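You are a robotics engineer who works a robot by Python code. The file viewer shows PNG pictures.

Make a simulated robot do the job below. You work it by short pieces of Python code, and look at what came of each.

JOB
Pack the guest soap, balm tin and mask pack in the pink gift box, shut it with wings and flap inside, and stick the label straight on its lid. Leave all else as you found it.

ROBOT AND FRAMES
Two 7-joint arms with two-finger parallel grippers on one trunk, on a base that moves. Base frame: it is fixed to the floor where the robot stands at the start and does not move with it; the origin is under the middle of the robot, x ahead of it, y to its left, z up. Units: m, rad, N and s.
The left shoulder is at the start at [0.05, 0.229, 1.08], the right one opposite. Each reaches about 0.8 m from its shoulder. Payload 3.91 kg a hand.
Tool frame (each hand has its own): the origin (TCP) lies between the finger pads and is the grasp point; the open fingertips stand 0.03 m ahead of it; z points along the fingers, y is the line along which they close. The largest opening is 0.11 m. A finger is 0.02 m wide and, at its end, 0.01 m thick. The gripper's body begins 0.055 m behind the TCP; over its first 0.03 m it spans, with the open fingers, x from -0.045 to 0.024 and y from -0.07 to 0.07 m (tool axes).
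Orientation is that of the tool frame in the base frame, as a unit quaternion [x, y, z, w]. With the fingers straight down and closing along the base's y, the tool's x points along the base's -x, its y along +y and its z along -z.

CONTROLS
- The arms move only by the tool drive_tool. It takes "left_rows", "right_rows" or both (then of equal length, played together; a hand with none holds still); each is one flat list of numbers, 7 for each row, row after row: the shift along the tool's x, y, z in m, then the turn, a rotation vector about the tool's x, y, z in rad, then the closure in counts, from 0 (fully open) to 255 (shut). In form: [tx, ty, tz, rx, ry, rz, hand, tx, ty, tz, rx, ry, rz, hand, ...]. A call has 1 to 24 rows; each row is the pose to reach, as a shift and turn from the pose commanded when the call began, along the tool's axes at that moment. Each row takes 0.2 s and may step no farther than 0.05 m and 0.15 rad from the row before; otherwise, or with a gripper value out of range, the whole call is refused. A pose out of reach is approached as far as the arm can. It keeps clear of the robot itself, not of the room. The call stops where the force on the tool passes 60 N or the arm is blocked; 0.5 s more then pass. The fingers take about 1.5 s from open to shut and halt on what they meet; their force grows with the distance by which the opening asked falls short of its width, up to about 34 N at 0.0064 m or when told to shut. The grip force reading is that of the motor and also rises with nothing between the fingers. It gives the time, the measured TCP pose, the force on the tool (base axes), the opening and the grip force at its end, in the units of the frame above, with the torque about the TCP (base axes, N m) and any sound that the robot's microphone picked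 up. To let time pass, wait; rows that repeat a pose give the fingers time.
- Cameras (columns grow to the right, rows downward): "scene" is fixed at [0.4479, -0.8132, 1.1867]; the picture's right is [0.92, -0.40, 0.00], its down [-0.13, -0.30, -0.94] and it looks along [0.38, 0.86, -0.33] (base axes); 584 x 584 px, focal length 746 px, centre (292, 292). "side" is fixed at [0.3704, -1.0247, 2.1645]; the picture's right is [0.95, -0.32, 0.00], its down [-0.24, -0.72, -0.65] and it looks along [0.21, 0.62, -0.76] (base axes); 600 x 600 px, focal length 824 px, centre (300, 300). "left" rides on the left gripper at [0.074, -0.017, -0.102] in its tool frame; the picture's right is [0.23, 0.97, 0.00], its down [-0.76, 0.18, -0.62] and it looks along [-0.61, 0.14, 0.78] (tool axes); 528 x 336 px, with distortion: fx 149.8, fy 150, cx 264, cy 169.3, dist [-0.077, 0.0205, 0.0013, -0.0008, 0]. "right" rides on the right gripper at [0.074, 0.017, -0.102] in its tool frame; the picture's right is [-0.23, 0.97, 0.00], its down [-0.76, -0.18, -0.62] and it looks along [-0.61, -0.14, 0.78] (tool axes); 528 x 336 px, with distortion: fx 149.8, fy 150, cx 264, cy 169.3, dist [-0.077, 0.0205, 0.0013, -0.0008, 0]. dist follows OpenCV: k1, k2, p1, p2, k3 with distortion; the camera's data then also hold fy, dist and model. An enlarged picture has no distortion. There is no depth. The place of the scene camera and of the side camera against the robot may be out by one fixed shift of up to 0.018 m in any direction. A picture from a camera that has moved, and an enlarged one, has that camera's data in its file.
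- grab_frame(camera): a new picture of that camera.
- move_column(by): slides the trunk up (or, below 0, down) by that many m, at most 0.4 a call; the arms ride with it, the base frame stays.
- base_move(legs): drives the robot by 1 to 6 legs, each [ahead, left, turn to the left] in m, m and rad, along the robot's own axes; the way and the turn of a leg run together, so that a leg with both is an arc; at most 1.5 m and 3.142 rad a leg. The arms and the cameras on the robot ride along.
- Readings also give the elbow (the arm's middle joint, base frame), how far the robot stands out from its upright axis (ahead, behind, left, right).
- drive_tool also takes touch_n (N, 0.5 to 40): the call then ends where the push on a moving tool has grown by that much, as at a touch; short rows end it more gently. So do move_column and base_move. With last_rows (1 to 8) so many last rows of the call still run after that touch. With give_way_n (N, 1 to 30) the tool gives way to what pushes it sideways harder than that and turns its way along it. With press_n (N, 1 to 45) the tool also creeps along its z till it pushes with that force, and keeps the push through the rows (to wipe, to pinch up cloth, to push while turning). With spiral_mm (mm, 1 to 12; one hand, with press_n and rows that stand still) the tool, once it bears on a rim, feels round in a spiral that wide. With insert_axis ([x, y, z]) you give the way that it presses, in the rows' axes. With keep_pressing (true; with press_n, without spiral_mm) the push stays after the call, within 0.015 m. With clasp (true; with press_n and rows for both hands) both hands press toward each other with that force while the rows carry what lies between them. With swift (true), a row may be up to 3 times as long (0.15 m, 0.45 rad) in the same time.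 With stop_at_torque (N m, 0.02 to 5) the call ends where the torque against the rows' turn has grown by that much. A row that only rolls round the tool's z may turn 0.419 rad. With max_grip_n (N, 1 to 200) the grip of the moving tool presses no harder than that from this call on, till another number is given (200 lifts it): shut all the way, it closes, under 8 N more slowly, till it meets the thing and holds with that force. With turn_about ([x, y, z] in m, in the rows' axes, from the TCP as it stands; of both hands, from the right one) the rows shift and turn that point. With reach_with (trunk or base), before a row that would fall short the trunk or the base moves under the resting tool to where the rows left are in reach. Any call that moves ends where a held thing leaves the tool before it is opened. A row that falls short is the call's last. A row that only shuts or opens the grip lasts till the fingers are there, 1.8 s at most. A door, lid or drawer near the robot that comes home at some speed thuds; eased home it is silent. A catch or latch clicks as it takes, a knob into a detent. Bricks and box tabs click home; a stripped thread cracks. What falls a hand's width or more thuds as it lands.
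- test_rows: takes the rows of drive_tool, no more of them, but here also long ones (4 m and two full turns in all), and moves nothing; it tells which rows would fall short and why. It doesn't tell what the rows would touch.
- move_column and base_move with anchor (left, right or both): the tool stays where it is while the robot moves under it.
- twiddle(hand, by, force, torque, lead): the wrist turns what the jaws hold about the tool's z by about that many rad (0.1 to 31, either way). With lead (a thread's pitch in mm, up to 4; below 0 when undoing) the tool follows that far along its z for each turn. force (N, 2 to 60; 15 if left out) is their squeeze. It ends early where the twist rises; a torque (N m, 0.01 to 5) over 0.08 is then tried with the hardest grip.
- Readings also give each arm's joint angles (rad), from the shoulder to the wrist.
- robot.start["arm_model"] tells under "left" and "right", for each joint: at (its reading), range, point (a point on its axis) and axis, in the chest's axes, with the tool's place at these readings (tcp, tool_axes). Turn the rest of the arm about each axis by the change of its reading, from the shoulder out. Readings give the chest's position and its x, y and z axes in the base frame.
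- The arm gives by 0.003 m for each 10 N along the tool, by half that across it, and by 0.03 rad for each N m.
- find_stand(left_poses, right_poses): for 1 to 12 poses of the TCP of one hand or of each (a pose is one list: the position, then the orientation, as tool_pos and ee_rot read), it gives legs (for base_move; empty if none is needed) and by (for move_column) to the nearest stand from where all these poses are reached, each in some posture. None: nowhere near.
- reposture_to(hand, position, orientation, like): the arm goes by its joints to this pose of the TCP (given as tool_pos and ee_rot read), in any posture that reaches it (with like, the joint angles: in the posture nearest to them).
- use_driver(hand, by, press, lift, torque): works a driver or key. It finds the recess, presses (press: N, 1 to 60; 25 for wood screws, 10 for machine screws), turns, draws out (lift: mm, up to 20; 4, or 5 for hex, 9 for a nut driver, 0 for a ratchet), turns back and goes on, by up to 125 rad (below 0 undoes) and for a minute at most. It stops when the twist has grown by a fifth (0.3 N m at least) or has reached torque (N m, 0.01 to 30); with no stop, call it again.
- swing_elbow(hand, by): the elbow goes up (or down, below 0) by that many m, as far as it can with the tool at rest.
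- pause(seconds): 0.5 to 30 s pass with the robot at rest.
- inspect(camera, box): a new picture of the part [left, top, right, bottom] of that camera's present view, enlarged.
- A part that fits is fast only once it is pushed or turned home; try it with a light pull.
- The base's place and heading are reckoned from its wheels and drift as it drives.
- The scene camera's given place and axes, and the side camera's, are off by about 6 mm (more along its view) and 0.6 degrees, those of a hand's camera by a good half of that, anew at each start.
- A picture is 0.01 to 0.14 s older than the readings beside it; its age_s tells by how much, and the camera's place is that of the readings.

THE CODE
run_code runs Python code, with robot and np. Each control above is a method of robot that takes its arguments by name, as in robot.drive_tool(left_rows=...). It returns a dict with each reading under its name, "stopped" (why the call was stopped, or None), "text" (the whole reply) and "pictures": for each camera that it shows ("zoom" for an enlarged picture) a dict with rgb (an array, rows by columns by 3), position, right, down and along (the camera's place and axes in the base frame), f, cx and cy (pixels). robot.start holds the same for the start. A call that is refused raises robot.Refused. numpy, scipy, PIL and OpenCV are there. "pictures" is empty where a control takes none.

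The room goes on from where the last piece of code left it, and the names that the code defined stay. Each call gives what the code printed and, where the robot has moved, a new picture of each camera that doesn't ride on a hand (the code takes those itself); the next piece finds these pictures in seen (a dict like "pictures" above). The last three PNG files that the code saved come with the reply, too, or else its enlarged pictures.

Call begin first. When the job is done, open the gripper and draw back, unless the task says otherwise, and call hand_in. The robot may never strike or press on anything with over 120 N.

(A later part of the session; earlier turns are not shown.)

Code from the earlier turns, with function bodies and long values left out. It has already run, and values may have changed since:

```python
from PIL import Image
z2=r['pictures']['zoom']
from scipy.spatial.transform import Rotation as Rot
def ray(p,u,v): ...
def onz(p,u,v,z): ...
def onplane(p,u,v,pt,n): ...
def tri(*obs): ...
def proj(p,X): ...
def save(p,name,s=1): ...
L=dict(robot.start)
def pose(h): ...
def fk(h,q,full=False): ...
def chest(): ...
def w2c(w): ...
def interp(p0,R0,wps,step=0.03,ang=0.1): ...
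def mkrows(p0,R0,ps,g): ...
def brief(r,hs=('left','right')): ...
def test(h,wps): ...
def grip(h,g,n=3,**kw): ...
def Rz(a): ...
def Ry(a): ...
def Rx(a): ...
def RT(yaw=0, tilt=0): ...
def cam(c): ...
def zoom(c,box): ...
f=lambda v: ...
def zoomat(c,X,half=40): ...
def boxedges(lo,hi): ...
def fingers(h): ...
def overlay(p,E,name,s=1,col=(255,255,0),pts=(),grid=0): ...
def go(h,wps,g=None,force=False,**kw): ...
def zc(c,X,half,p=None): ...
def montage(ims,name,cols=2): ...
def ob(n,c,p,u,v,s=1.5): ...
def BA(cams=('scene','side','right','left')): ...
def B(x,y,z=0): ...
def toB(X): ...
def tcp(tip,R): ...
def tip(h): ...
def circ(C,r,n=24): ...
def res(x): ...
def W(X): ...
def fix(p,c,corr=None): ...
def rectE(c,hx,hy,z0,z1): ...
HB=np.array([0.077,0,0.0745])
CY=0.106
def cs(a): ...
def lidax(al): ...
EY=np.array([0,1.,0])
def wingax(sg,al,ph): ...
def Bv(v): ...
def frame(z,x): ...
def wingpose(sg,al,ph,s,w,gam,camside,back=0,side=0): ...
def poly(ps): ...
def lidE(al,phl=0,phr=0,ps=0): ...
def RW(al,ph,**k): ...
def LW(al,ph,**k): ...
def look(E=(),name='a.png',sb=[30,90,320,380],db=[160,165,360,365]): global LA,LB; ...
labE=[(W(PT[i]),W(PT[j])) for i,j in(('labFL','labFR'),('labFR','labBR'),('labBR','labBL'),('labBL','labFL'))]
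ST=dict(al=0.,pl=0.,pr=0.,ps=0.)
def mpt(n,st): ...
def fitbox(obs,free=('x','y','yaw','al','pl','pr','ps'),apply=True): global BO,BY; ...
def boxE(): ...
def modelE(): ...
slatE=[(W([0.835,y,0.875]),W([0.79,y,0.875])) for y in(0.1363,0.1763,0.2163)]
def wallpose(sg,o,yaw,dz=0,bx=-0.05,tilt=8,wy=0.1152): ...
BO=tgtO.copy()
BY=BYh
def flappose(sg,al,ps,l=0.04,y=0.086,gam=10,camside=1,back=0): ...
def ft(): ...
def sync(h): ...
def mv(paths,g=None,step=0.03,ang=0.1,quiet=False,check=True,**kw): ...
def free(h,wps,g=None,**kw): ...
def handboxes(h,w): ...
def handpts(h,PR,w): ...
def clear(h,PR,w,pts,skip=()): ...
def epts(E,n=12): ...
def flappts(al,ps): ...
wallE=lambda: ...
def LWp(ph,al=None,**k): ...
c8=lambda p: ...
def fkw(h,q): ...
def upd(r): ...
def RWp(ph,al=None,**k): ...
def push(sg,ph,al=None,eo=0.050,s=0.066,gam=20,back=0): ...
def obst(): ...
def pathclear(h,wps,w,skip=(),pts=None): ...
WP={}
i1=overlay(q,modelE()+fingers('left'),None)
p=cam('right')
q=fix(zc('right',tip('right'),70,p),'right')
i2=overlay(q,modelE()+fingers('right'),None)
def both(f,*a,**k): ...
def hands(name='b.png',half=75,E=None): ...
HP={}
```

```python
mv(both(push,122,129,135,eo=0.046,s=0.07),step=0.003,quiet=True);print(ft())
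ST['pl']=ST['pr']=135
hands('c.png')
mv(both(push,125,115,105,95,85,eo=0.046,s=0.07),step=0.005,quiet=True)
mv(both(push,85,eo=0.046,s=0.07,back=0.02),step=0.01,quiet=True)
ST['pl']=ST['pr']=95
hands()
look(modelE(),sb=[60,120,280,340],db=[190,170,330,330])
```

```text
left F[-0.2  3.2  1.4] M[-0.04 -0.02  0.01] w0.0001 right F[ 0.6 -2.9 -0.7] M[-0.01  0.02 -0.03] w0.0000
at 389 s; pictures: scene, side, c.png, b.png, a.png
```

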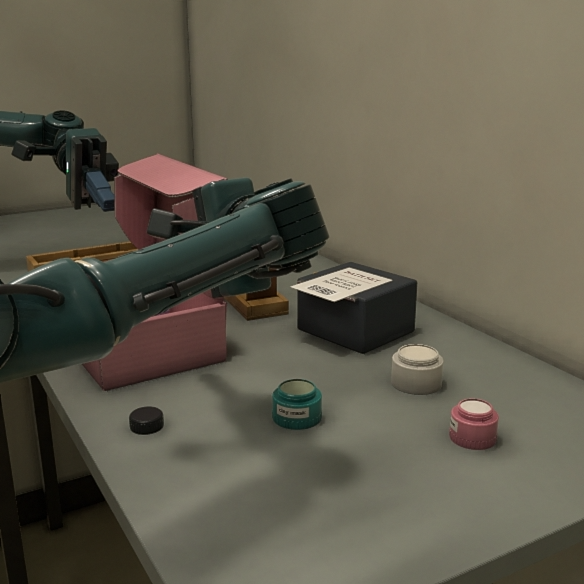

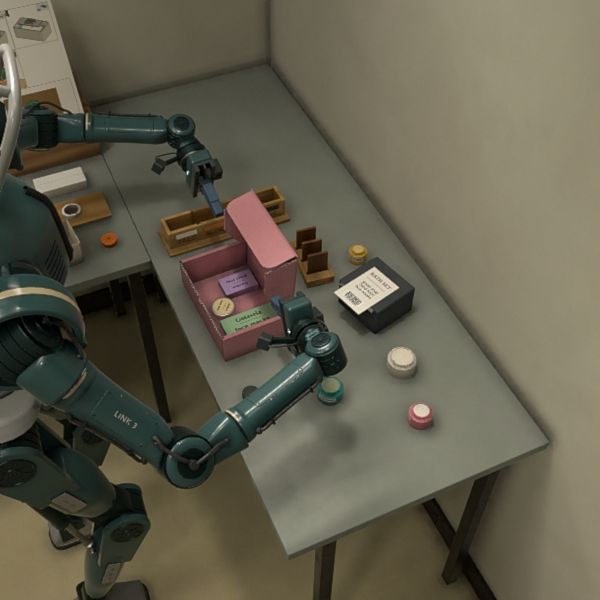

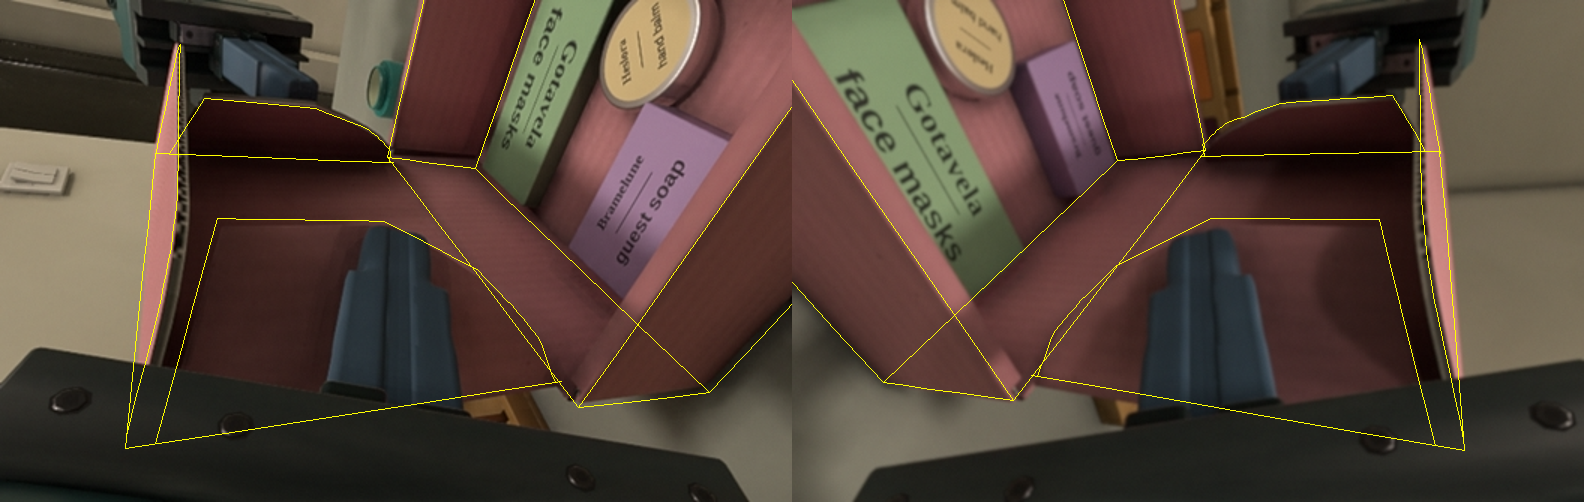

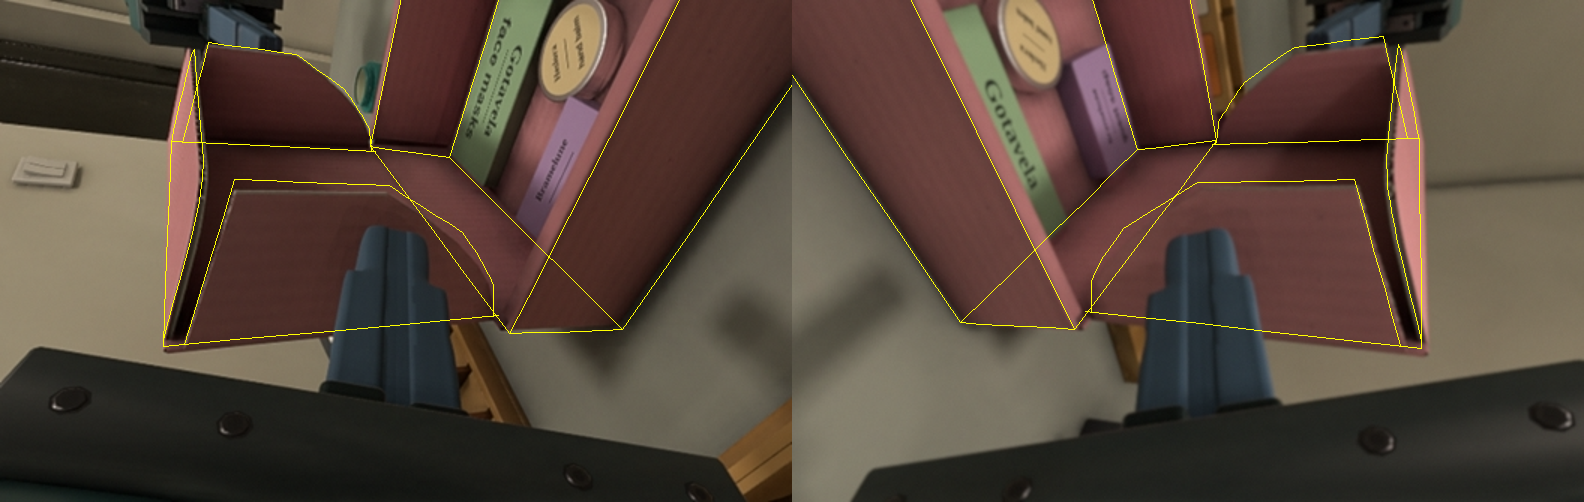

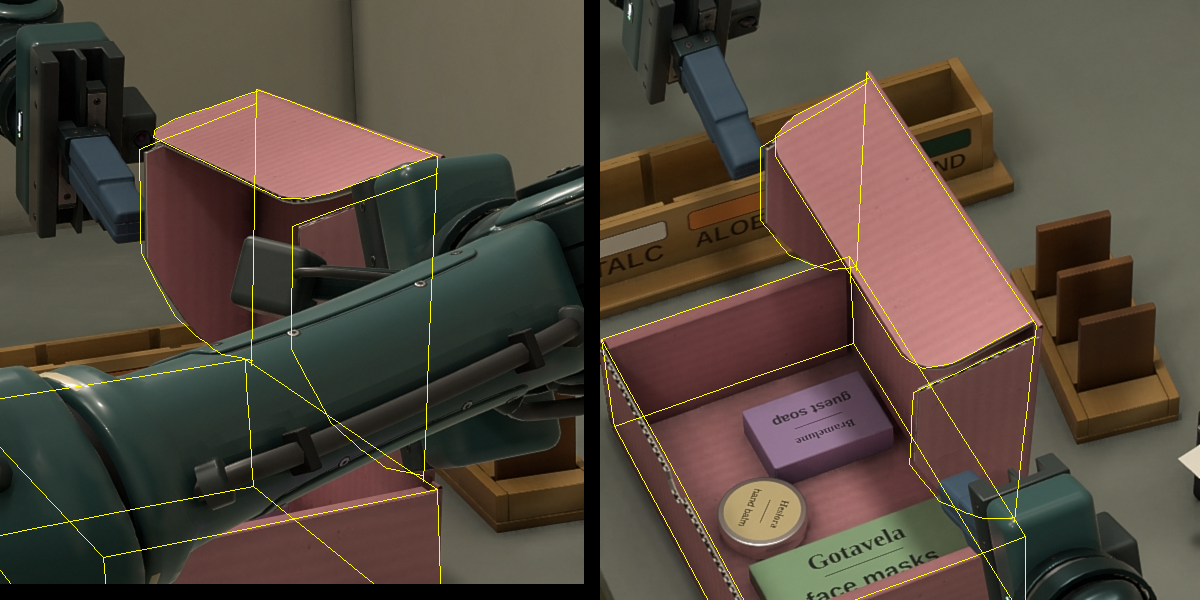

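```python
WPr=[(B(0.0,-0.185,0.2),Rot.from_rotvec(Bv([1,0,0])*np.radians(45))*RT(BY,10)),(B(-0.06,-0.14,0.18),RT(BY,35)),wallpose(-1,BO,BY,dz=0.05,bx=-0.045,tilt=45)]
WPl=[(B(0.0,0.185,0.22),Rot.from_rotvec(Bv([1,0,0])*np.radians(-45))*RT(BY,10)),(B(-0.02,0.16,0.26),RT(BY,15)),(B(-0.03,0.10,0.27),RT(BY,15))]
print(pathclear('right',WPr,0.03),pathclear('left',WPl,0.0))
sync('left');sync('right')
mv({'left':WPl,'right':WPr},g={'right':w2c(0.03)},step=0.02)
look(modelE(),sb=[20,120,280,380],db=[160,150,340,350])
ims=[]
for h,X,hf in(('left',B(0.04,0.106,0.1),50),('right',B(0.04,-0.106,0.1),60)):
    p=cam(h);q=fix(zc(h,X,hf,p),h);HP[h]=q;ims.append(overlay(q,[],None,1.5))
montage(ims,'b.png')
```

```text
(('tip', 25), 22, 23) (('tip', 34), 0, 21)
  > left joints allow a turn about the tool's z of: [4.363, -1.745]
  > right joints allow a turn about the tool's z of: [2.443, -5.585]
left p [0.5705 0.1913 1.0692] q [-0.072  0.989  0.01   0.13 ] F [0.1 0.9 0.8] w 0.0001 gf 26.4 
    J [ 1.335  0.73  -1.234  2.073  1.241 -1.745  1.292] el [0.3992 0.4486 1.1831]
right p [ 0.5661 -0.0276  0.9226] q [-0.067  0.921  0.028  0.382] F [-0.1  1.3 -0.3] w 0.0301 gf 0.0 
    J [ 0.648  0.527 -1.321  2.166 -0.005 -1.595  1.328] el [ 0.419  -0.3433  1.0153]
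left dev mm [-1.8  0.5  0.2] deg 0.1
right dev mm [-2.  -0.2 -1.6] deg 0.1
at 393 s; pictures: scene, side, a.png, b.png
```

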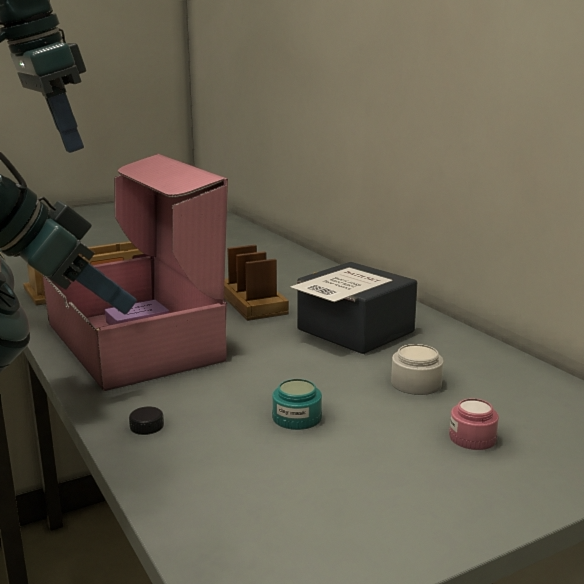

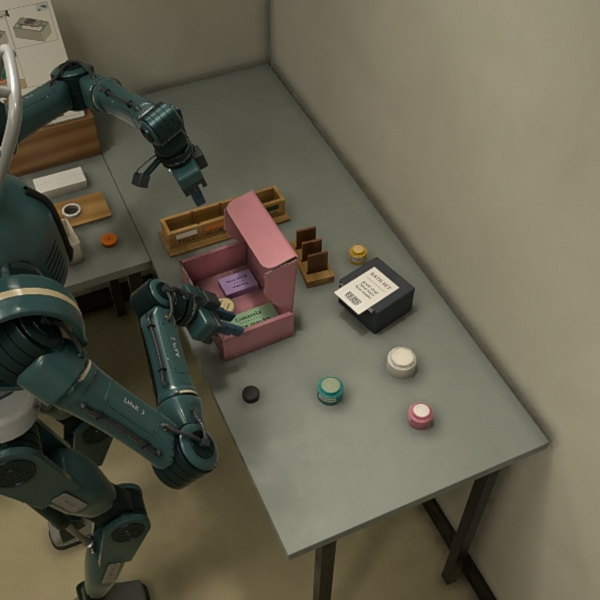

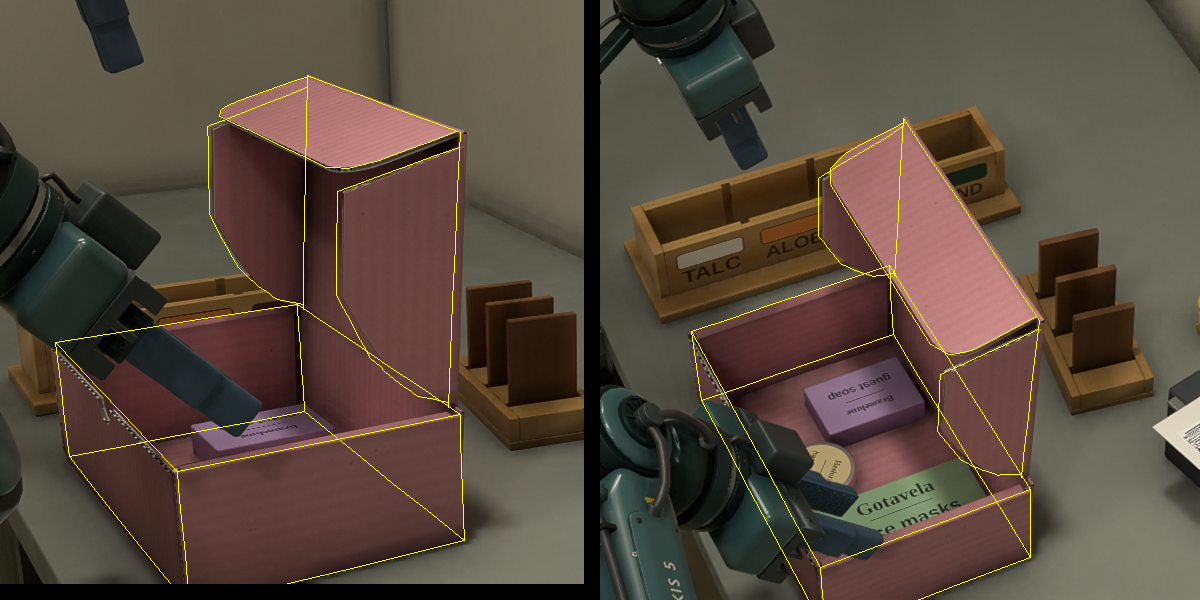

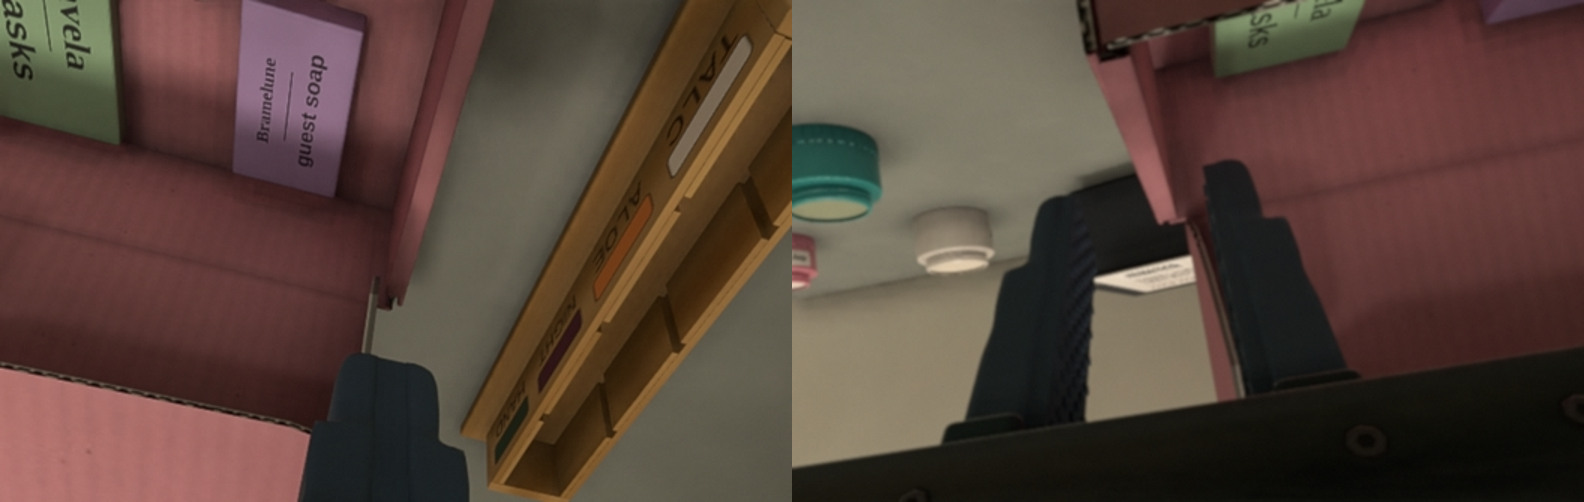

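```python
ST.update(al=-6,ps=109.5)
free('right',[wallpose(-1,BO,BY,dz=0.002,bx=-0.05,tilt=50)],step=0.01,quiet=True)
grip('right',w2c(0.016),n=4);grip('right',255,n=3,max_grip_n=12)
RL=RT(BY,0)
def lidpush(al,s=0.128,y=0.02,off=0):
    es,ew=lidax(al);C=HB+s*es-(0.0015+off)*ew+y*EY
    return tcp(B(*(C+[0.009,0,-0.001])),RL),RL
P0,_=lidpush(-6,off=0.015)
wp=[(P0+[0,0,0.06],RL),(P0,RL)]
print(pathclear('left',wp,0.004))
free('left',wp,g=w2c(0.004),step=0.02)
for al in(34,): print(clear('right',pose('right'),0.01,epts(lidE(al,95,95,109.5))))
mv({'left':[lidpush(al) for al in np.arange(-4,35,2)]},step=0.006);print(ft())
ST['al']=34
look(modelE(),sb=[20,120,280,380],db=[160,150,340,350])
ims=[]
for h,X,hf in(('left',B(0.0,0.106,0.1),70),('right',B(0.04,-0.106,0.1),60)):
    p=cam(h);q=fix(zc(h,X,hf,p),h);HP[h]=q;ims.append(overlay(q,[],None,1.5))
montage(ims,'b.png')
```

```text
right dev mm [3.2 0.6 5.8] deg 0.49
  > right joints allow a turn about the tool's z of: [2.269, -5.585]
right p [ 0.5628 -0.0269  0.8761] q [-0.068  0.903  0.033  0.422] F [0.9 2.  3.3] w 0.0157 gf 0.6 
    J [ 0.571  0.538 -1.417  2.063 -0.22  -1.457  1.428] el [ 0.3965 -0.348   1.0036]
  > right joints allow a turn about the tool's z of: [2.269, -5.585]
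right p [ 0.563  -0.028   0.8762] q [-0.065  0.903  0.032  0.423] F [ 1.2 -1.2  3.7] w 0.0089 gf 19.6 
    J [ 0.567  0.539 -1.415  2.061 -0.222 -1.459  1.429] el [ 0.3965 -0.348   1.0036]
(('root', 11), 15, 16)
  > left joints allow a turn about the tool's z of: [3.84, -2.269]
left p [0.7296 0.1337 1.0285] q [-0.074  0.997  0.     0.002] F [0.5 0.7 0.8] w 0.0038 gf 0.0 
    J [ 1.422  0.188 -1.309  0.995  1.318 -1.679  0.812] el [0.4824 0.303  1.1896]
left dev mm [1.4 0.2 0.4] deg 0.24
('tip', 41)
  > left joints allow a turn about the tool's z of: [4.189, -1.92]
left p [0.6306 0.1183 1.0104] q [-0.074  0.997 -0.001  0.004] F [2.1 0.  0.6] w 0.0038 gf 0.1 
    J [ 1.295  0.382 -1.293  1.559  1.304 -1.73   1.155] el [0.4585 0.3607 1.1542]
left dev mm [ 1.3 -0.5  0.9] deg 0.48
left F[ 1.5 -1.2  0.7] M[-0.01 -0.05  0.03] w0.0038 right F[ 0.1 -1.3  4.3] M[-0.04 -0.05  0.04] w0.0089
at 406 s; pictures: scene, side, a.png, b.png
```

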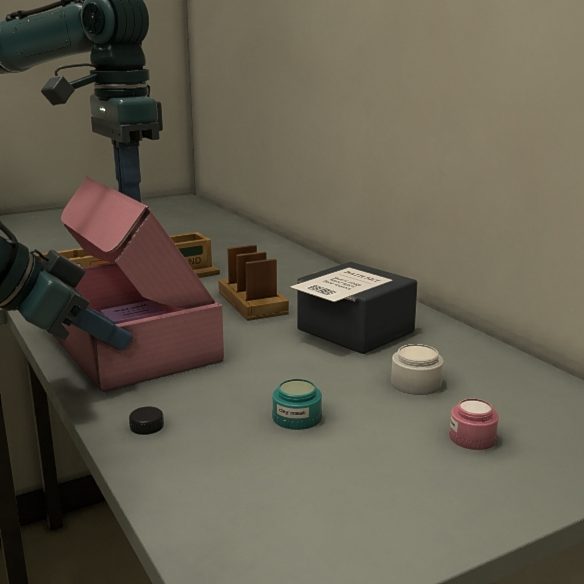

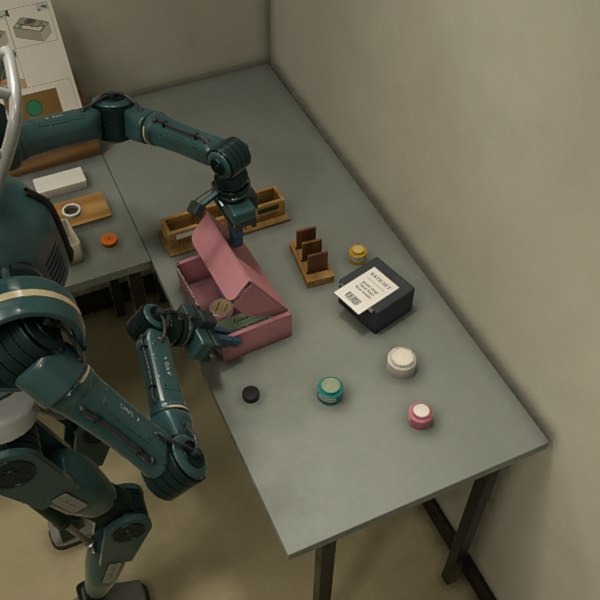

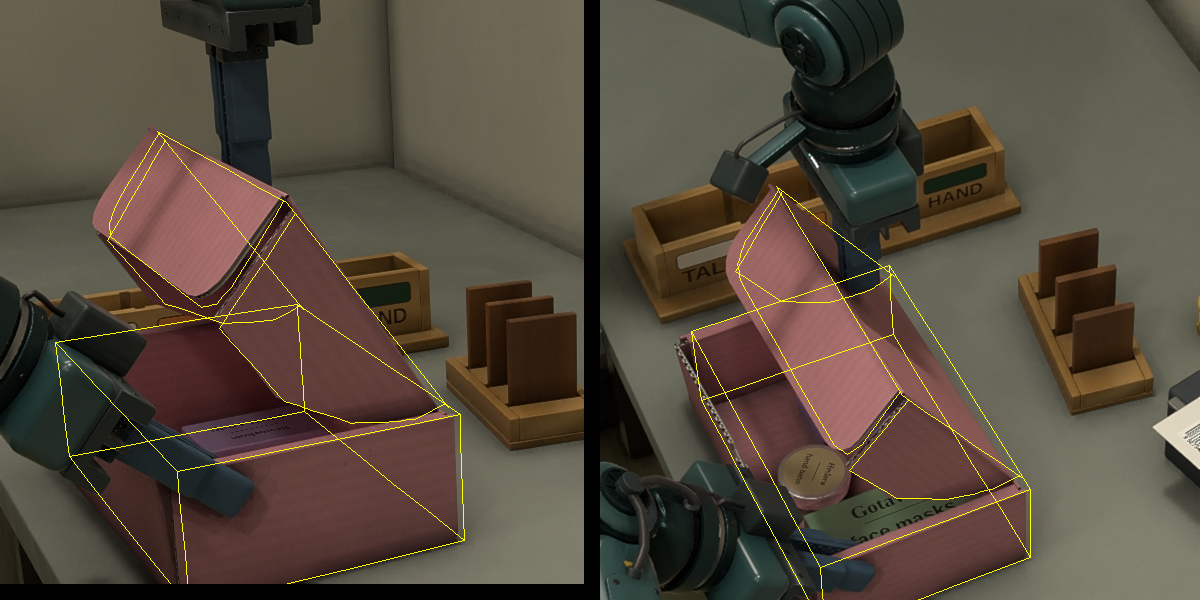

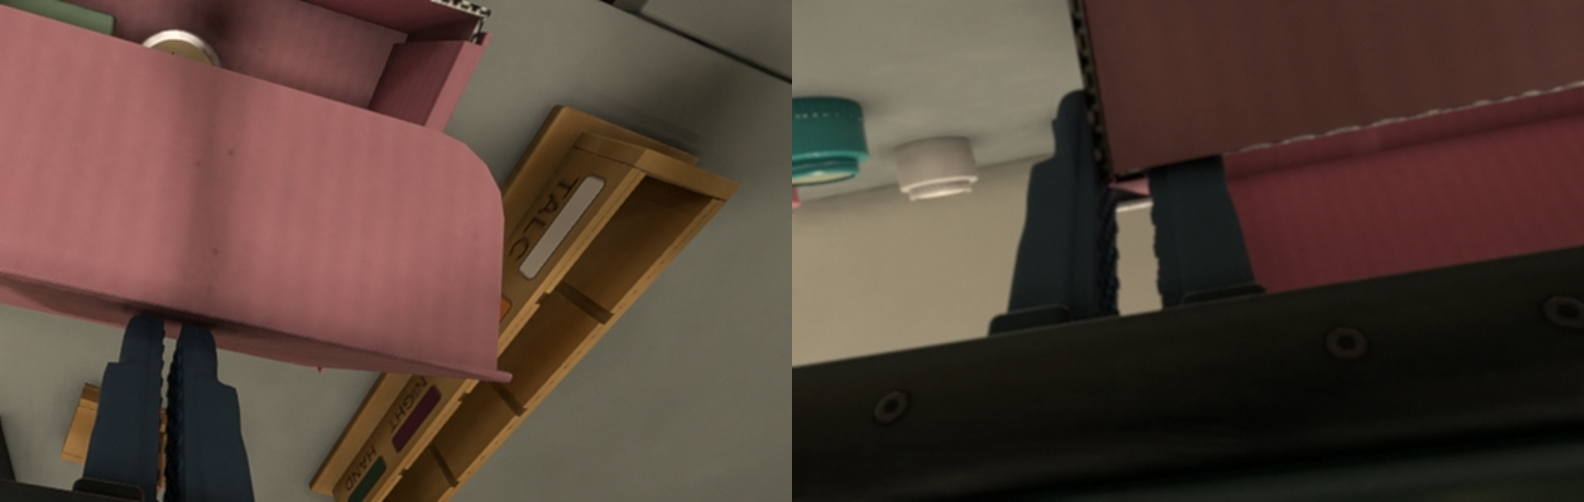

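```python
fitbox([(LA,dict(NBt=(455,415),NBb=(457,542),lidN=(286,197),lidF=(154,129),flapF=(97,231))),
 (LB,dict(NBt=(423,490),NBb=(423,558),FFt=(77,340),lidN=(302,393),lidF=(174,186),flapN=(232,446),flapF=(127,258)))],free=('x','y','yaw','al','ps'))
print(clear('right',pose('right'),0.01,epts(lidE(45,95,95,109.5))))
mv({'left':[lidpush(al) for al in np.arange(36,45,2)]},step=0.006,quiet=True);print(ft())
ST['al']=44
P,R=pose('right')
sync('right');mv({'right':[(P+[0,0,0.003],R)]},quiet=True,g={'right':w2c(0.018)})
grip('right',w2c(0.018),n=3)
zt=R.apply([0,0,1])
mv({'right':[(P+[0,0,0.009]-zt*0.01,R),(P+[0,0,0.009]-zt*0.06,R)]},step=0.006);print(ft())
look(modelE(),sb=[20,150,260,390],db=[160,190,330,370])
```

```text
{'x': 610.8, 'y': 96.5, 'yaw': 9.2, 'al': 31.7, 'pl': 95.0, 'pr': 95.0, 'ps': 106.7} rms 3.97 max 17.7
('root', 23)
left F[ 1.6 -0.1  1.1] M[ 0.04 -0.02  0.04] w0.0038 right F[ 0.5 -0.6  5.2] M[-0.03 -0.02  0.06] w0.0089
  > right joints allow a turn about the tool's z of: [2.269, -5.585]
right p [ 0.5625 -0.0272  0.8774] q [-0.068  0.904  0.031  0.42 ] F [ 0.2  1.2 -0.7] w 0.018 gf 0.2 
    J [ 0.572  0.539 -1.41   2.077 -0.209 -1.473  1.417] el [ 0.399  -0.3461  1.0008]
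  > right joints allow a turn about the tool's z of: [2.094, -5.76]
right p [ 0.5174 -0.0357  0.9217] q [-0.068  0.904  0.031  0.421] F [-0.5 -0.2  0. ] w 0.018 gf 0.0 
    J [ 0.548  0.552 -1.426  2.288 -0.243 -1.665  1.386] el [ 0.3924 -0.3545  0.9992]
right dev mm [ 0.2 -1.1 -2. ] deg 0.28
left F[-0.2  1.1  1. ] M[ 0.01 -0.   -0.01] w0.0038 right F[-1.4 -0.3 -0.3] M[0.01 0.01 0.01] w0.0180
at 414 s; pictures: scene, side, a.png
```

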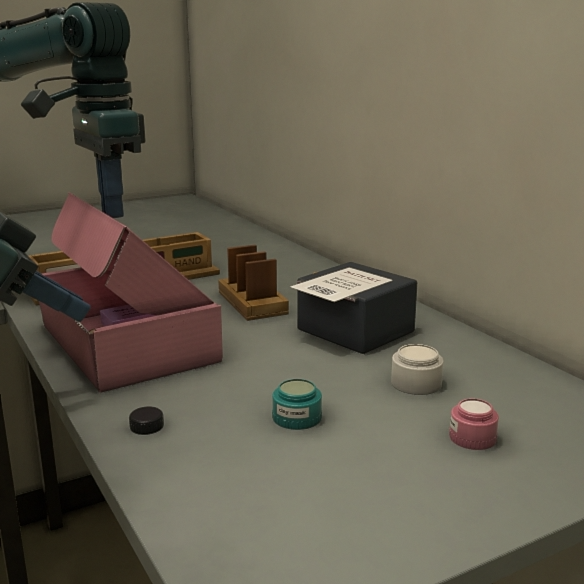

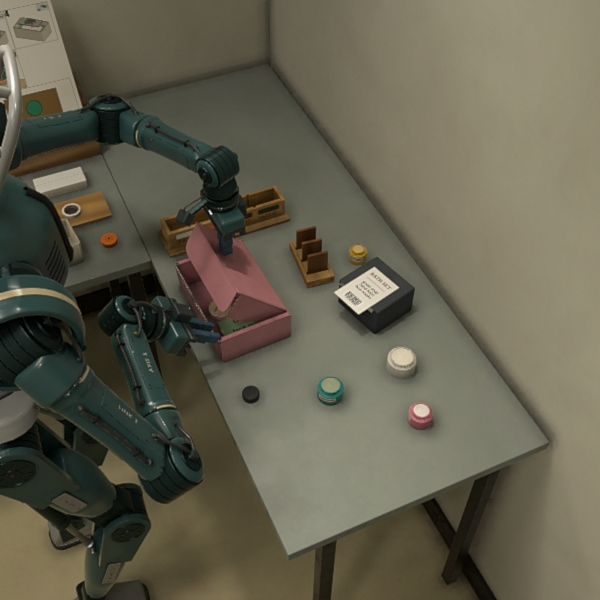

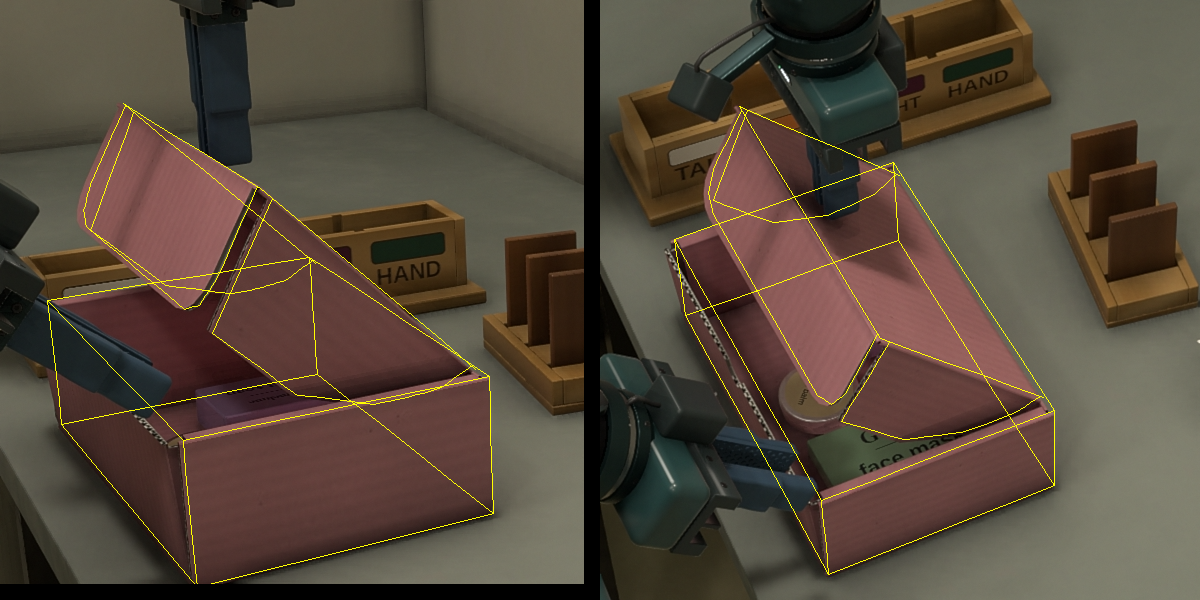

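```python
fitbox([(LA,dict(NFt=(180,442),NBt=(488,377),NBb=(492,513),lidN=(257,188),lidF=(122,104))),
 (LB,dict(NFt=(216,502),NFb=(226,574),NBt=(453,412),NBb=(453,486),FFt=(66,243),lidN=(279,338),lidF=(136,107)))],free=('x','y','yaw','al'))
Rv=frame(Bv([0.25,0.6,-0.75]),Bv([-1,0,0]))
Rv=Rot.from_rotvec(Bv([1,0,0])*np.radians(20))*RT(BY+70,25)
wp=[(B(-0.12,-0.17,0.15),RT(BY+20,35)),(B(-0.06,-0.19,0.14),RT(BY+85,35))]
print(pathclear('right',wp,0.05))
free('right',wp,g=w2c(0.06),step=0.02)
mv({'left':[lidpush(al) for al in np.arange(46,59,2)]},step=0.005,quiet=True);print(ft())
ST['al']=58
look(modelE(),sb=[20,170,250,400],db=[160,200,320,370])
p=cam('right');q=fix(zc('right',B(-0.06,-0.1,0.08),70,p),'right');overlay(q,[],'b.png',2)
```

```text
{'x': 608.6, 'y': 96.1, 'yaw': 9.5, 'al': 43.6, 'pl': 95.0, 'pr': 95.0, 'ps': 106.7} rms 1.52 max 4.4
(('tip', 29), 0, 21)
  > right joints allow a turn about the tool's z of: [3.665, -2.094]
right p [ 0.5823 -0.1008  0.9394] q [ 0.7   -0.648 -0.223 -0.202] F [-0.7 -1.1 -0.3] w 0.0597 gf 0.1 
    J [ 1.016  0.988 -1.34   1.916  1.63  -0.976 -0.778] el [ 0.4184 -0.4542  1.1395]
right dev mm [1.6 0.1 0.4] deg 0.36
left F[-0.5 -0.5  1. ] M[-0.   -0.01  0.  ] w0.0038 right F[-0.4  0.3  0.7] M[ 0.01 -0.02  0.02] w0.0597
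at 421 s; pictures: scene, side, a.png, b.png
```

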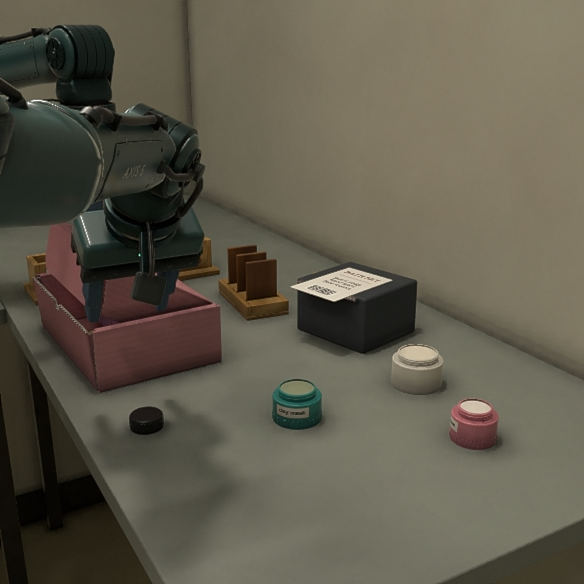

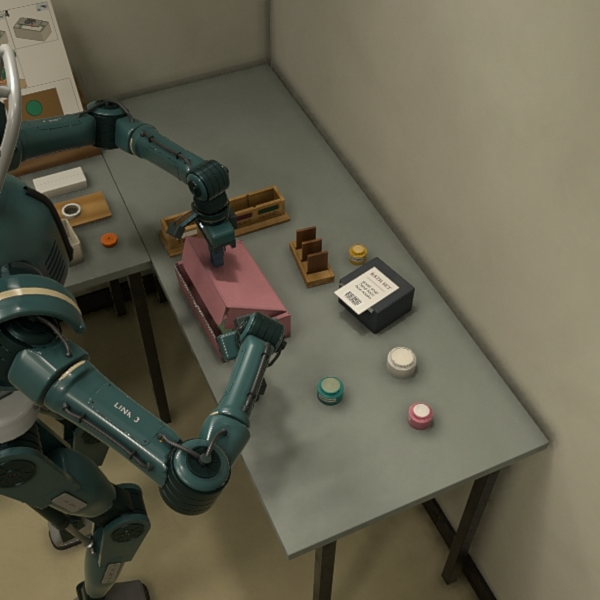

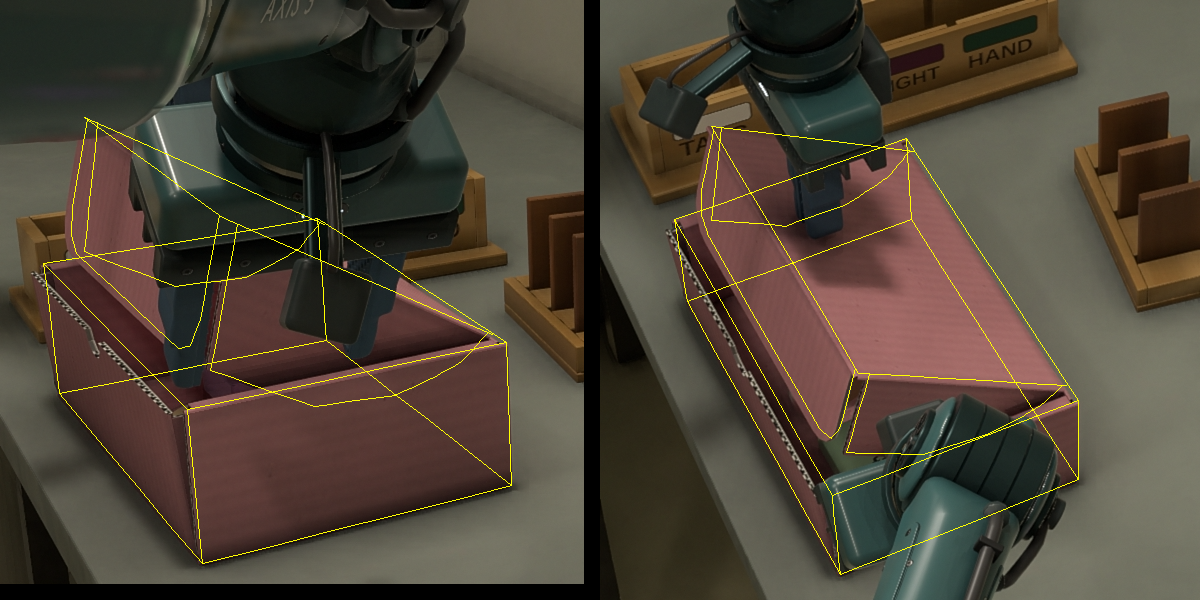

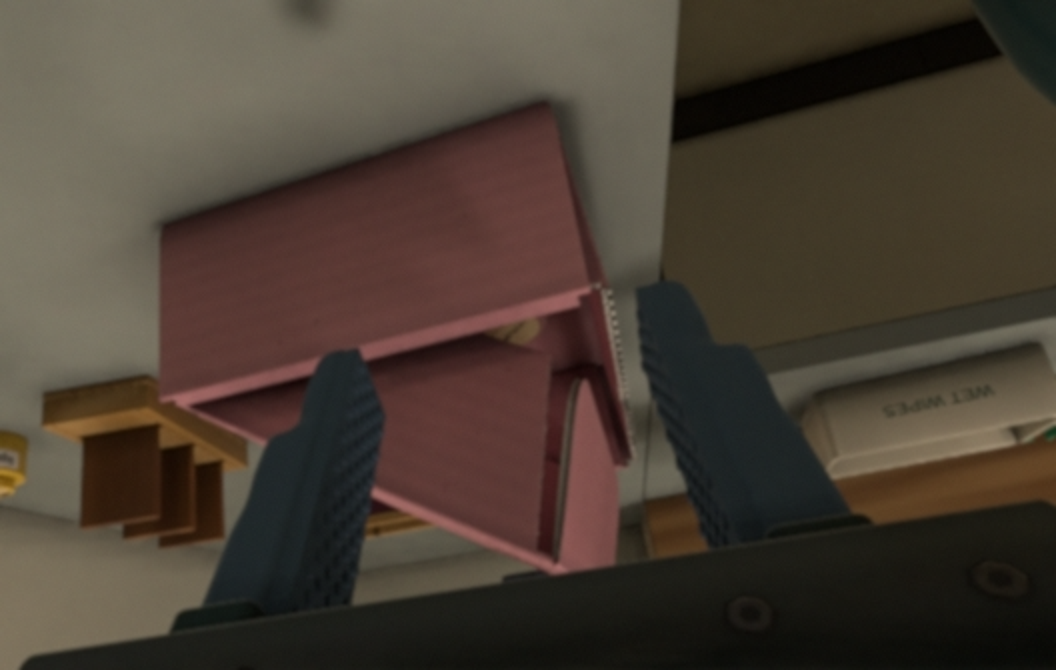

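```python
free('right',[(B(-0.085,-0.20,0.13),RT(BY+88,40))],step=0.02,quiet=True)
mv({'left':[lidpush(al) for al in (60,62,64)]},step=0.004,quiet=True);print(ft())
p=cam('right');q=fix(zc('right',B(-0.07,-0.115,0.06),45,p),'right');overlay(q,[],'b.png',2)
a=zoom('scene',[55,300,155,400]);
im0=Image.fromarray(z2['rgb'].astype(np.uint8)).crop((90,396,278,584)).resize((584,584),Image.BICUBIC)
montage([a,im0],'a.png')
```

```text
left F[1.6 1.  1.4] M[ 0.02 -0.03 -0.02] w0.0042 right F[0.9 0.3 0.3] M[ 0.04 -0.03  0.  ] w0.0597
at 424 s; pictures: scene, side, b.png, a.png
```

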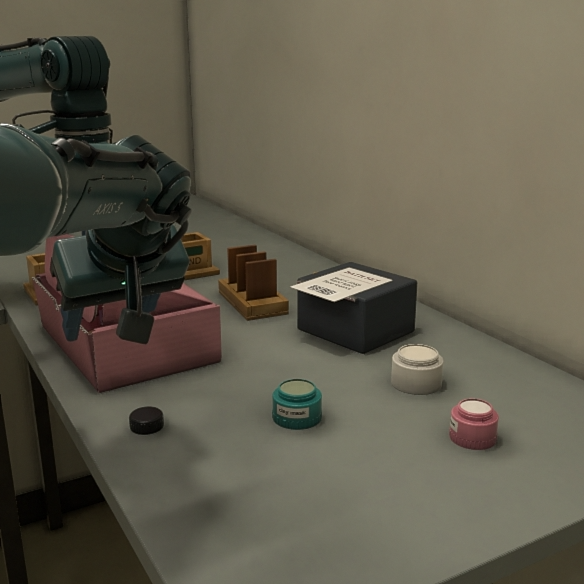

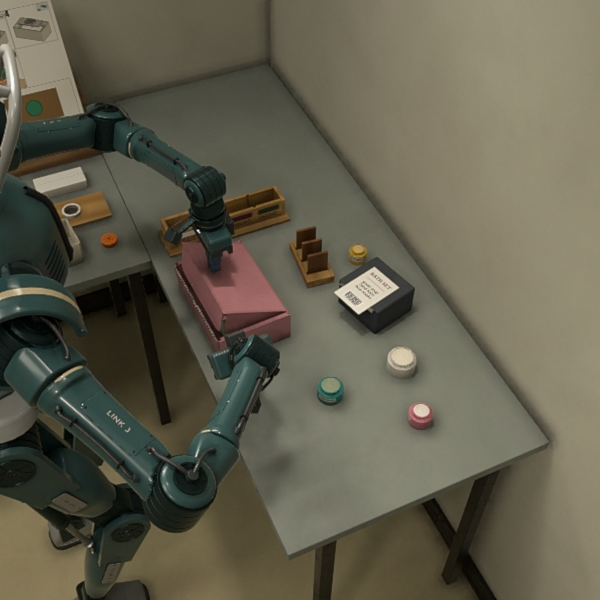

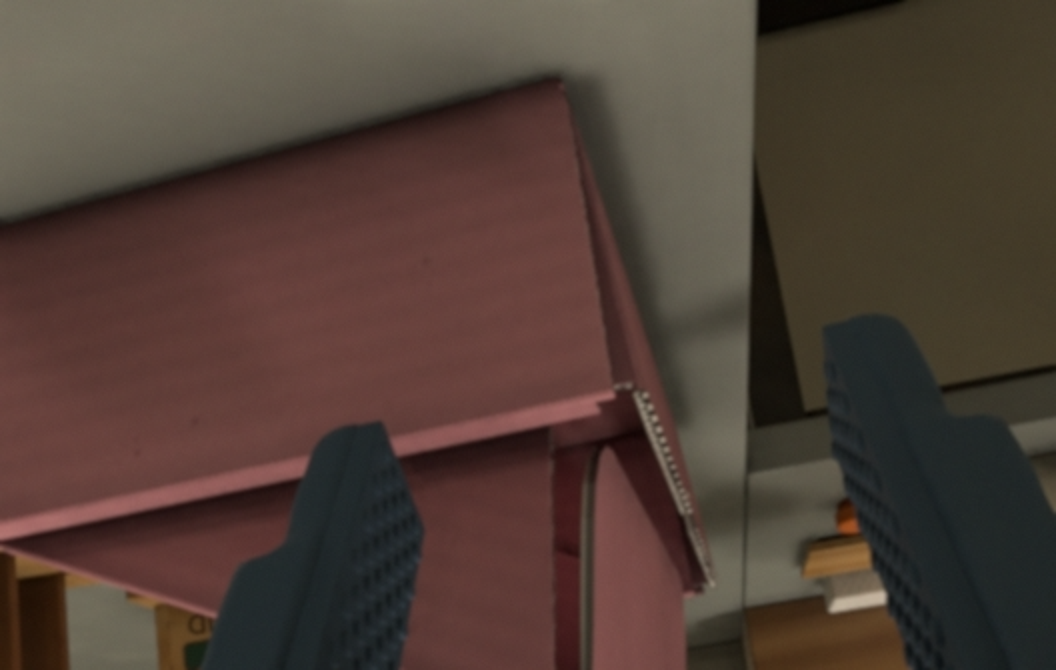

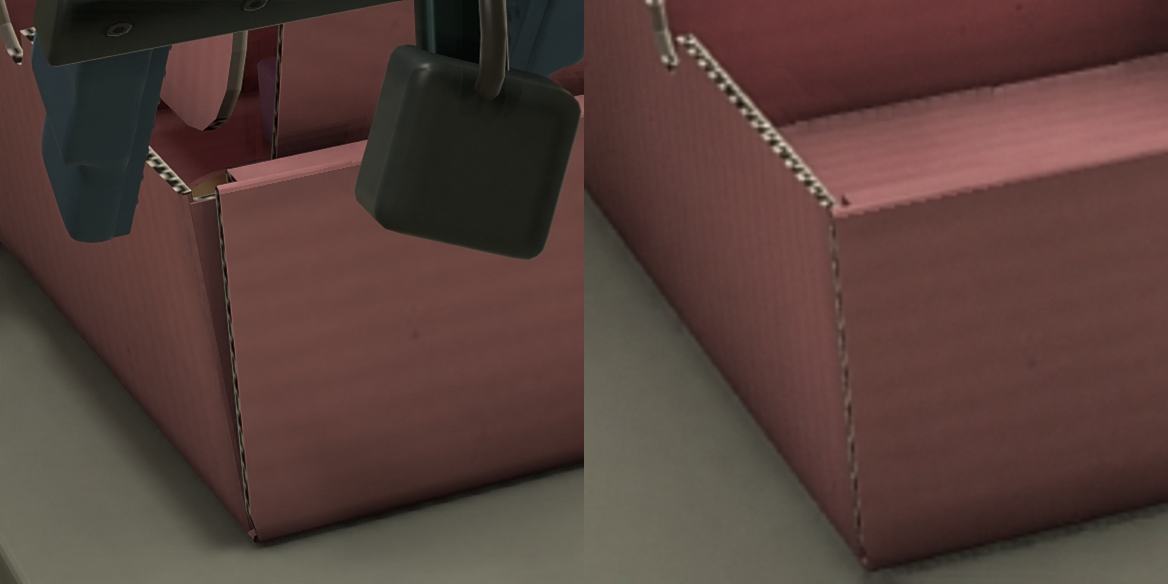

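```python
for als in((66,68,70,72),(74,76,78,80),(82,84,86)):
    mv({'left':[lidpush(al) for al in als]},step=0.004,quiet=True);print(als[-1],ft())
    if np.linalg.norm(L['left_ft_force'])>6: break
ST['al']=als[-1]
print(toB(tip('left')))
p=cam('right');q=fix(zc('right',B(-0.05,-0.115,0.06),55,p),'right');overlay(q,[],'b.png',2)
look([],sb=[20,200,240,420],db=[160,210,320,370])
```

```text
72 left F[-0.1  0.1  2.2] M[0.02 0.01 0.  ] w0.0042 right F[ 0.3  0.8 -0.9] M[ 0.03 -0.01 -0.02] w0.0597
80 left F[-0.  -1.3  1. ] M[0.   0.02 0.04] w0.0042 right F[-0.2  0.6  0.9] M[-0.   -0.02  0.  ] w0.0597
86 left F[-0.6  0.7  0.6] M[0.   0.02 0.03] w0.0042 right F[ 0.1 -0.9  0.2] M[-0.01  0.    0.02] w0.0597
[-0.039   0.0191  0.0837]
at 433 s; pictures: scene, side, b.png, a.png
```

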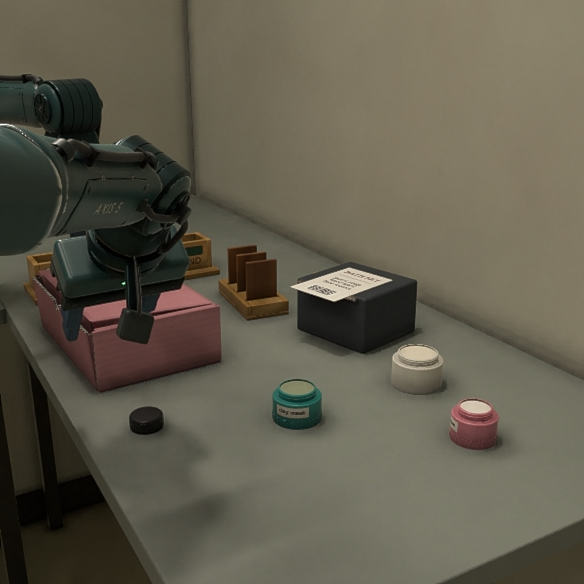

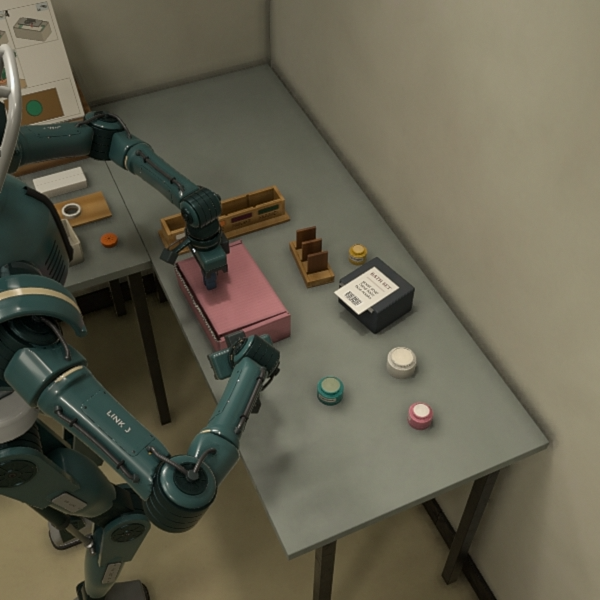

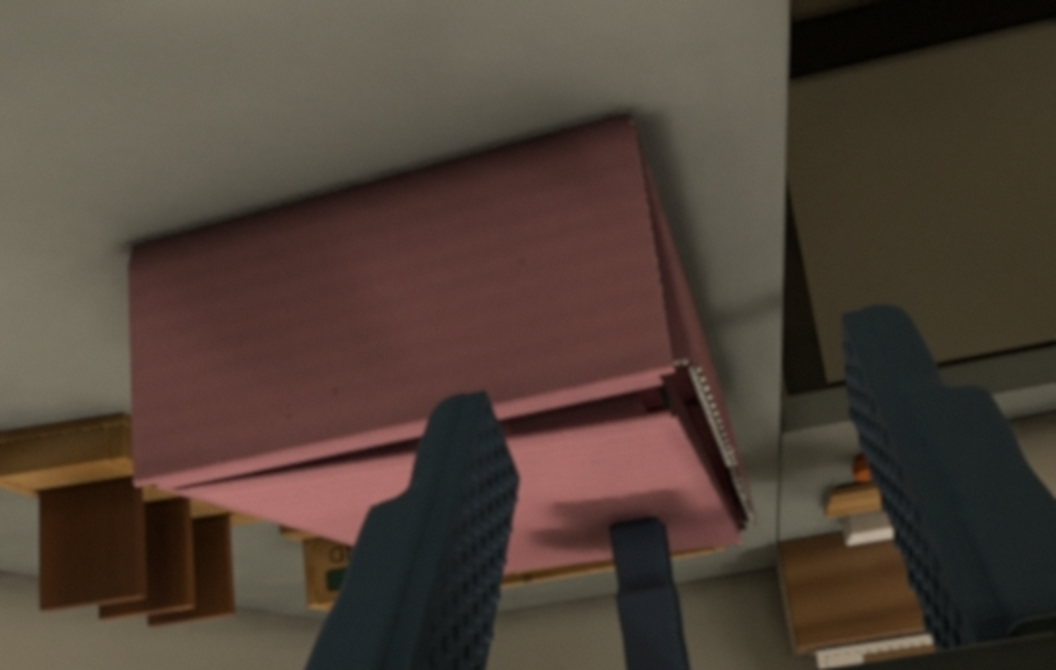

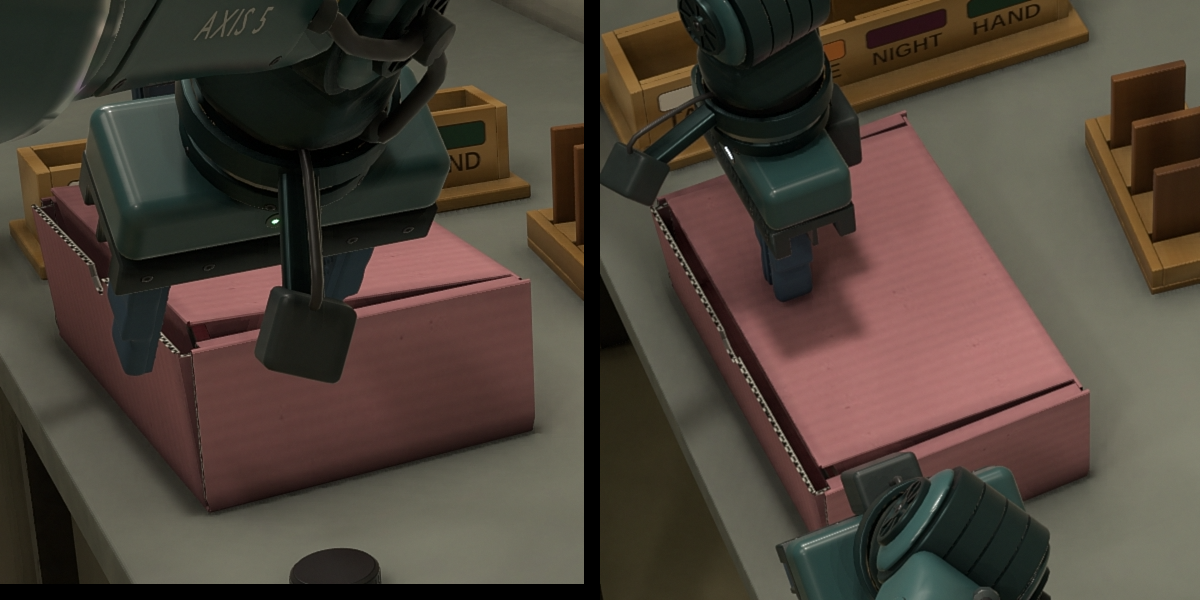

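```python
for z in(0.080,0.0775,0.075,0.073,0.071,0.069,0.067):
    mv({'left':[(tcp(B(-0.041,0.02,z),RL),RL)]},step=0.002,quiet=True);s_=ft();print(z,toB(tip('left')),s_)
    if L['left_ft_force'][2]>4: break
p=cam('right');q=fix(zc('right',B(-0.05,-0.115,0.06),55,p),'right');overlay(q,[],'b.png',2)
look([],sb=[20,200,240,420],db=[160,210,320,370])
```

```text
0.08 [-0.0385  0.018   0.0798] left F[-0.5  1.   1.3] M[ 0.    0.02 -0.01] w0.0042 right F[ 0.3 -0.7  0.6] M[ 0.   -0.03  0.01] w0.0597
0.0775 [-0.0376  0.0192  0.0768] left F[0.2 0.4 0. ] M[-0.02 -0.01  0.01] w0.0042 right F[-0.5  0.9 -0.3] M[ 0.02 -0.02  0.01] w0.0597
0.075 [-0.0382  0.0185  0.0747] left F[-0.9  0.5  1.4] M[ 0.03 -0.    0.02] w0.0042 right F[-0.1 -0.1 -0.1] M[ 0.02  0.02 -0.01] w0.0597
0.073 [-0.0379  0.0185  0.0731] left F[ 0.  -0.3  0.7] M[ 0.01 -0.03 -0.02] w0.0042 right F[0.1 0.1 0.7] M[-0.01  0.   -0.02] w0.0597
0.071 [-0.0388  0.0184  0.0714] left F[-0.2  0.7  2.8] M[ 0.02 -0.02  0.  ] w0.0042 right F[-0.1  0.3 -0.6] M[ 0.02 -0.01  0.  ] w0.0597
0.069 [-0.0389  0.0184  0.0712] left F[-1.5  0.9  6.3] M[ 0.03 -0.04  0.02] w0.0042 right F[ 0.2 -0.7 -1.4] M[ 0.02  0.02 -0.01] w0.0597
at 442 s; pictures: scene, side, b.png, a.png
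```

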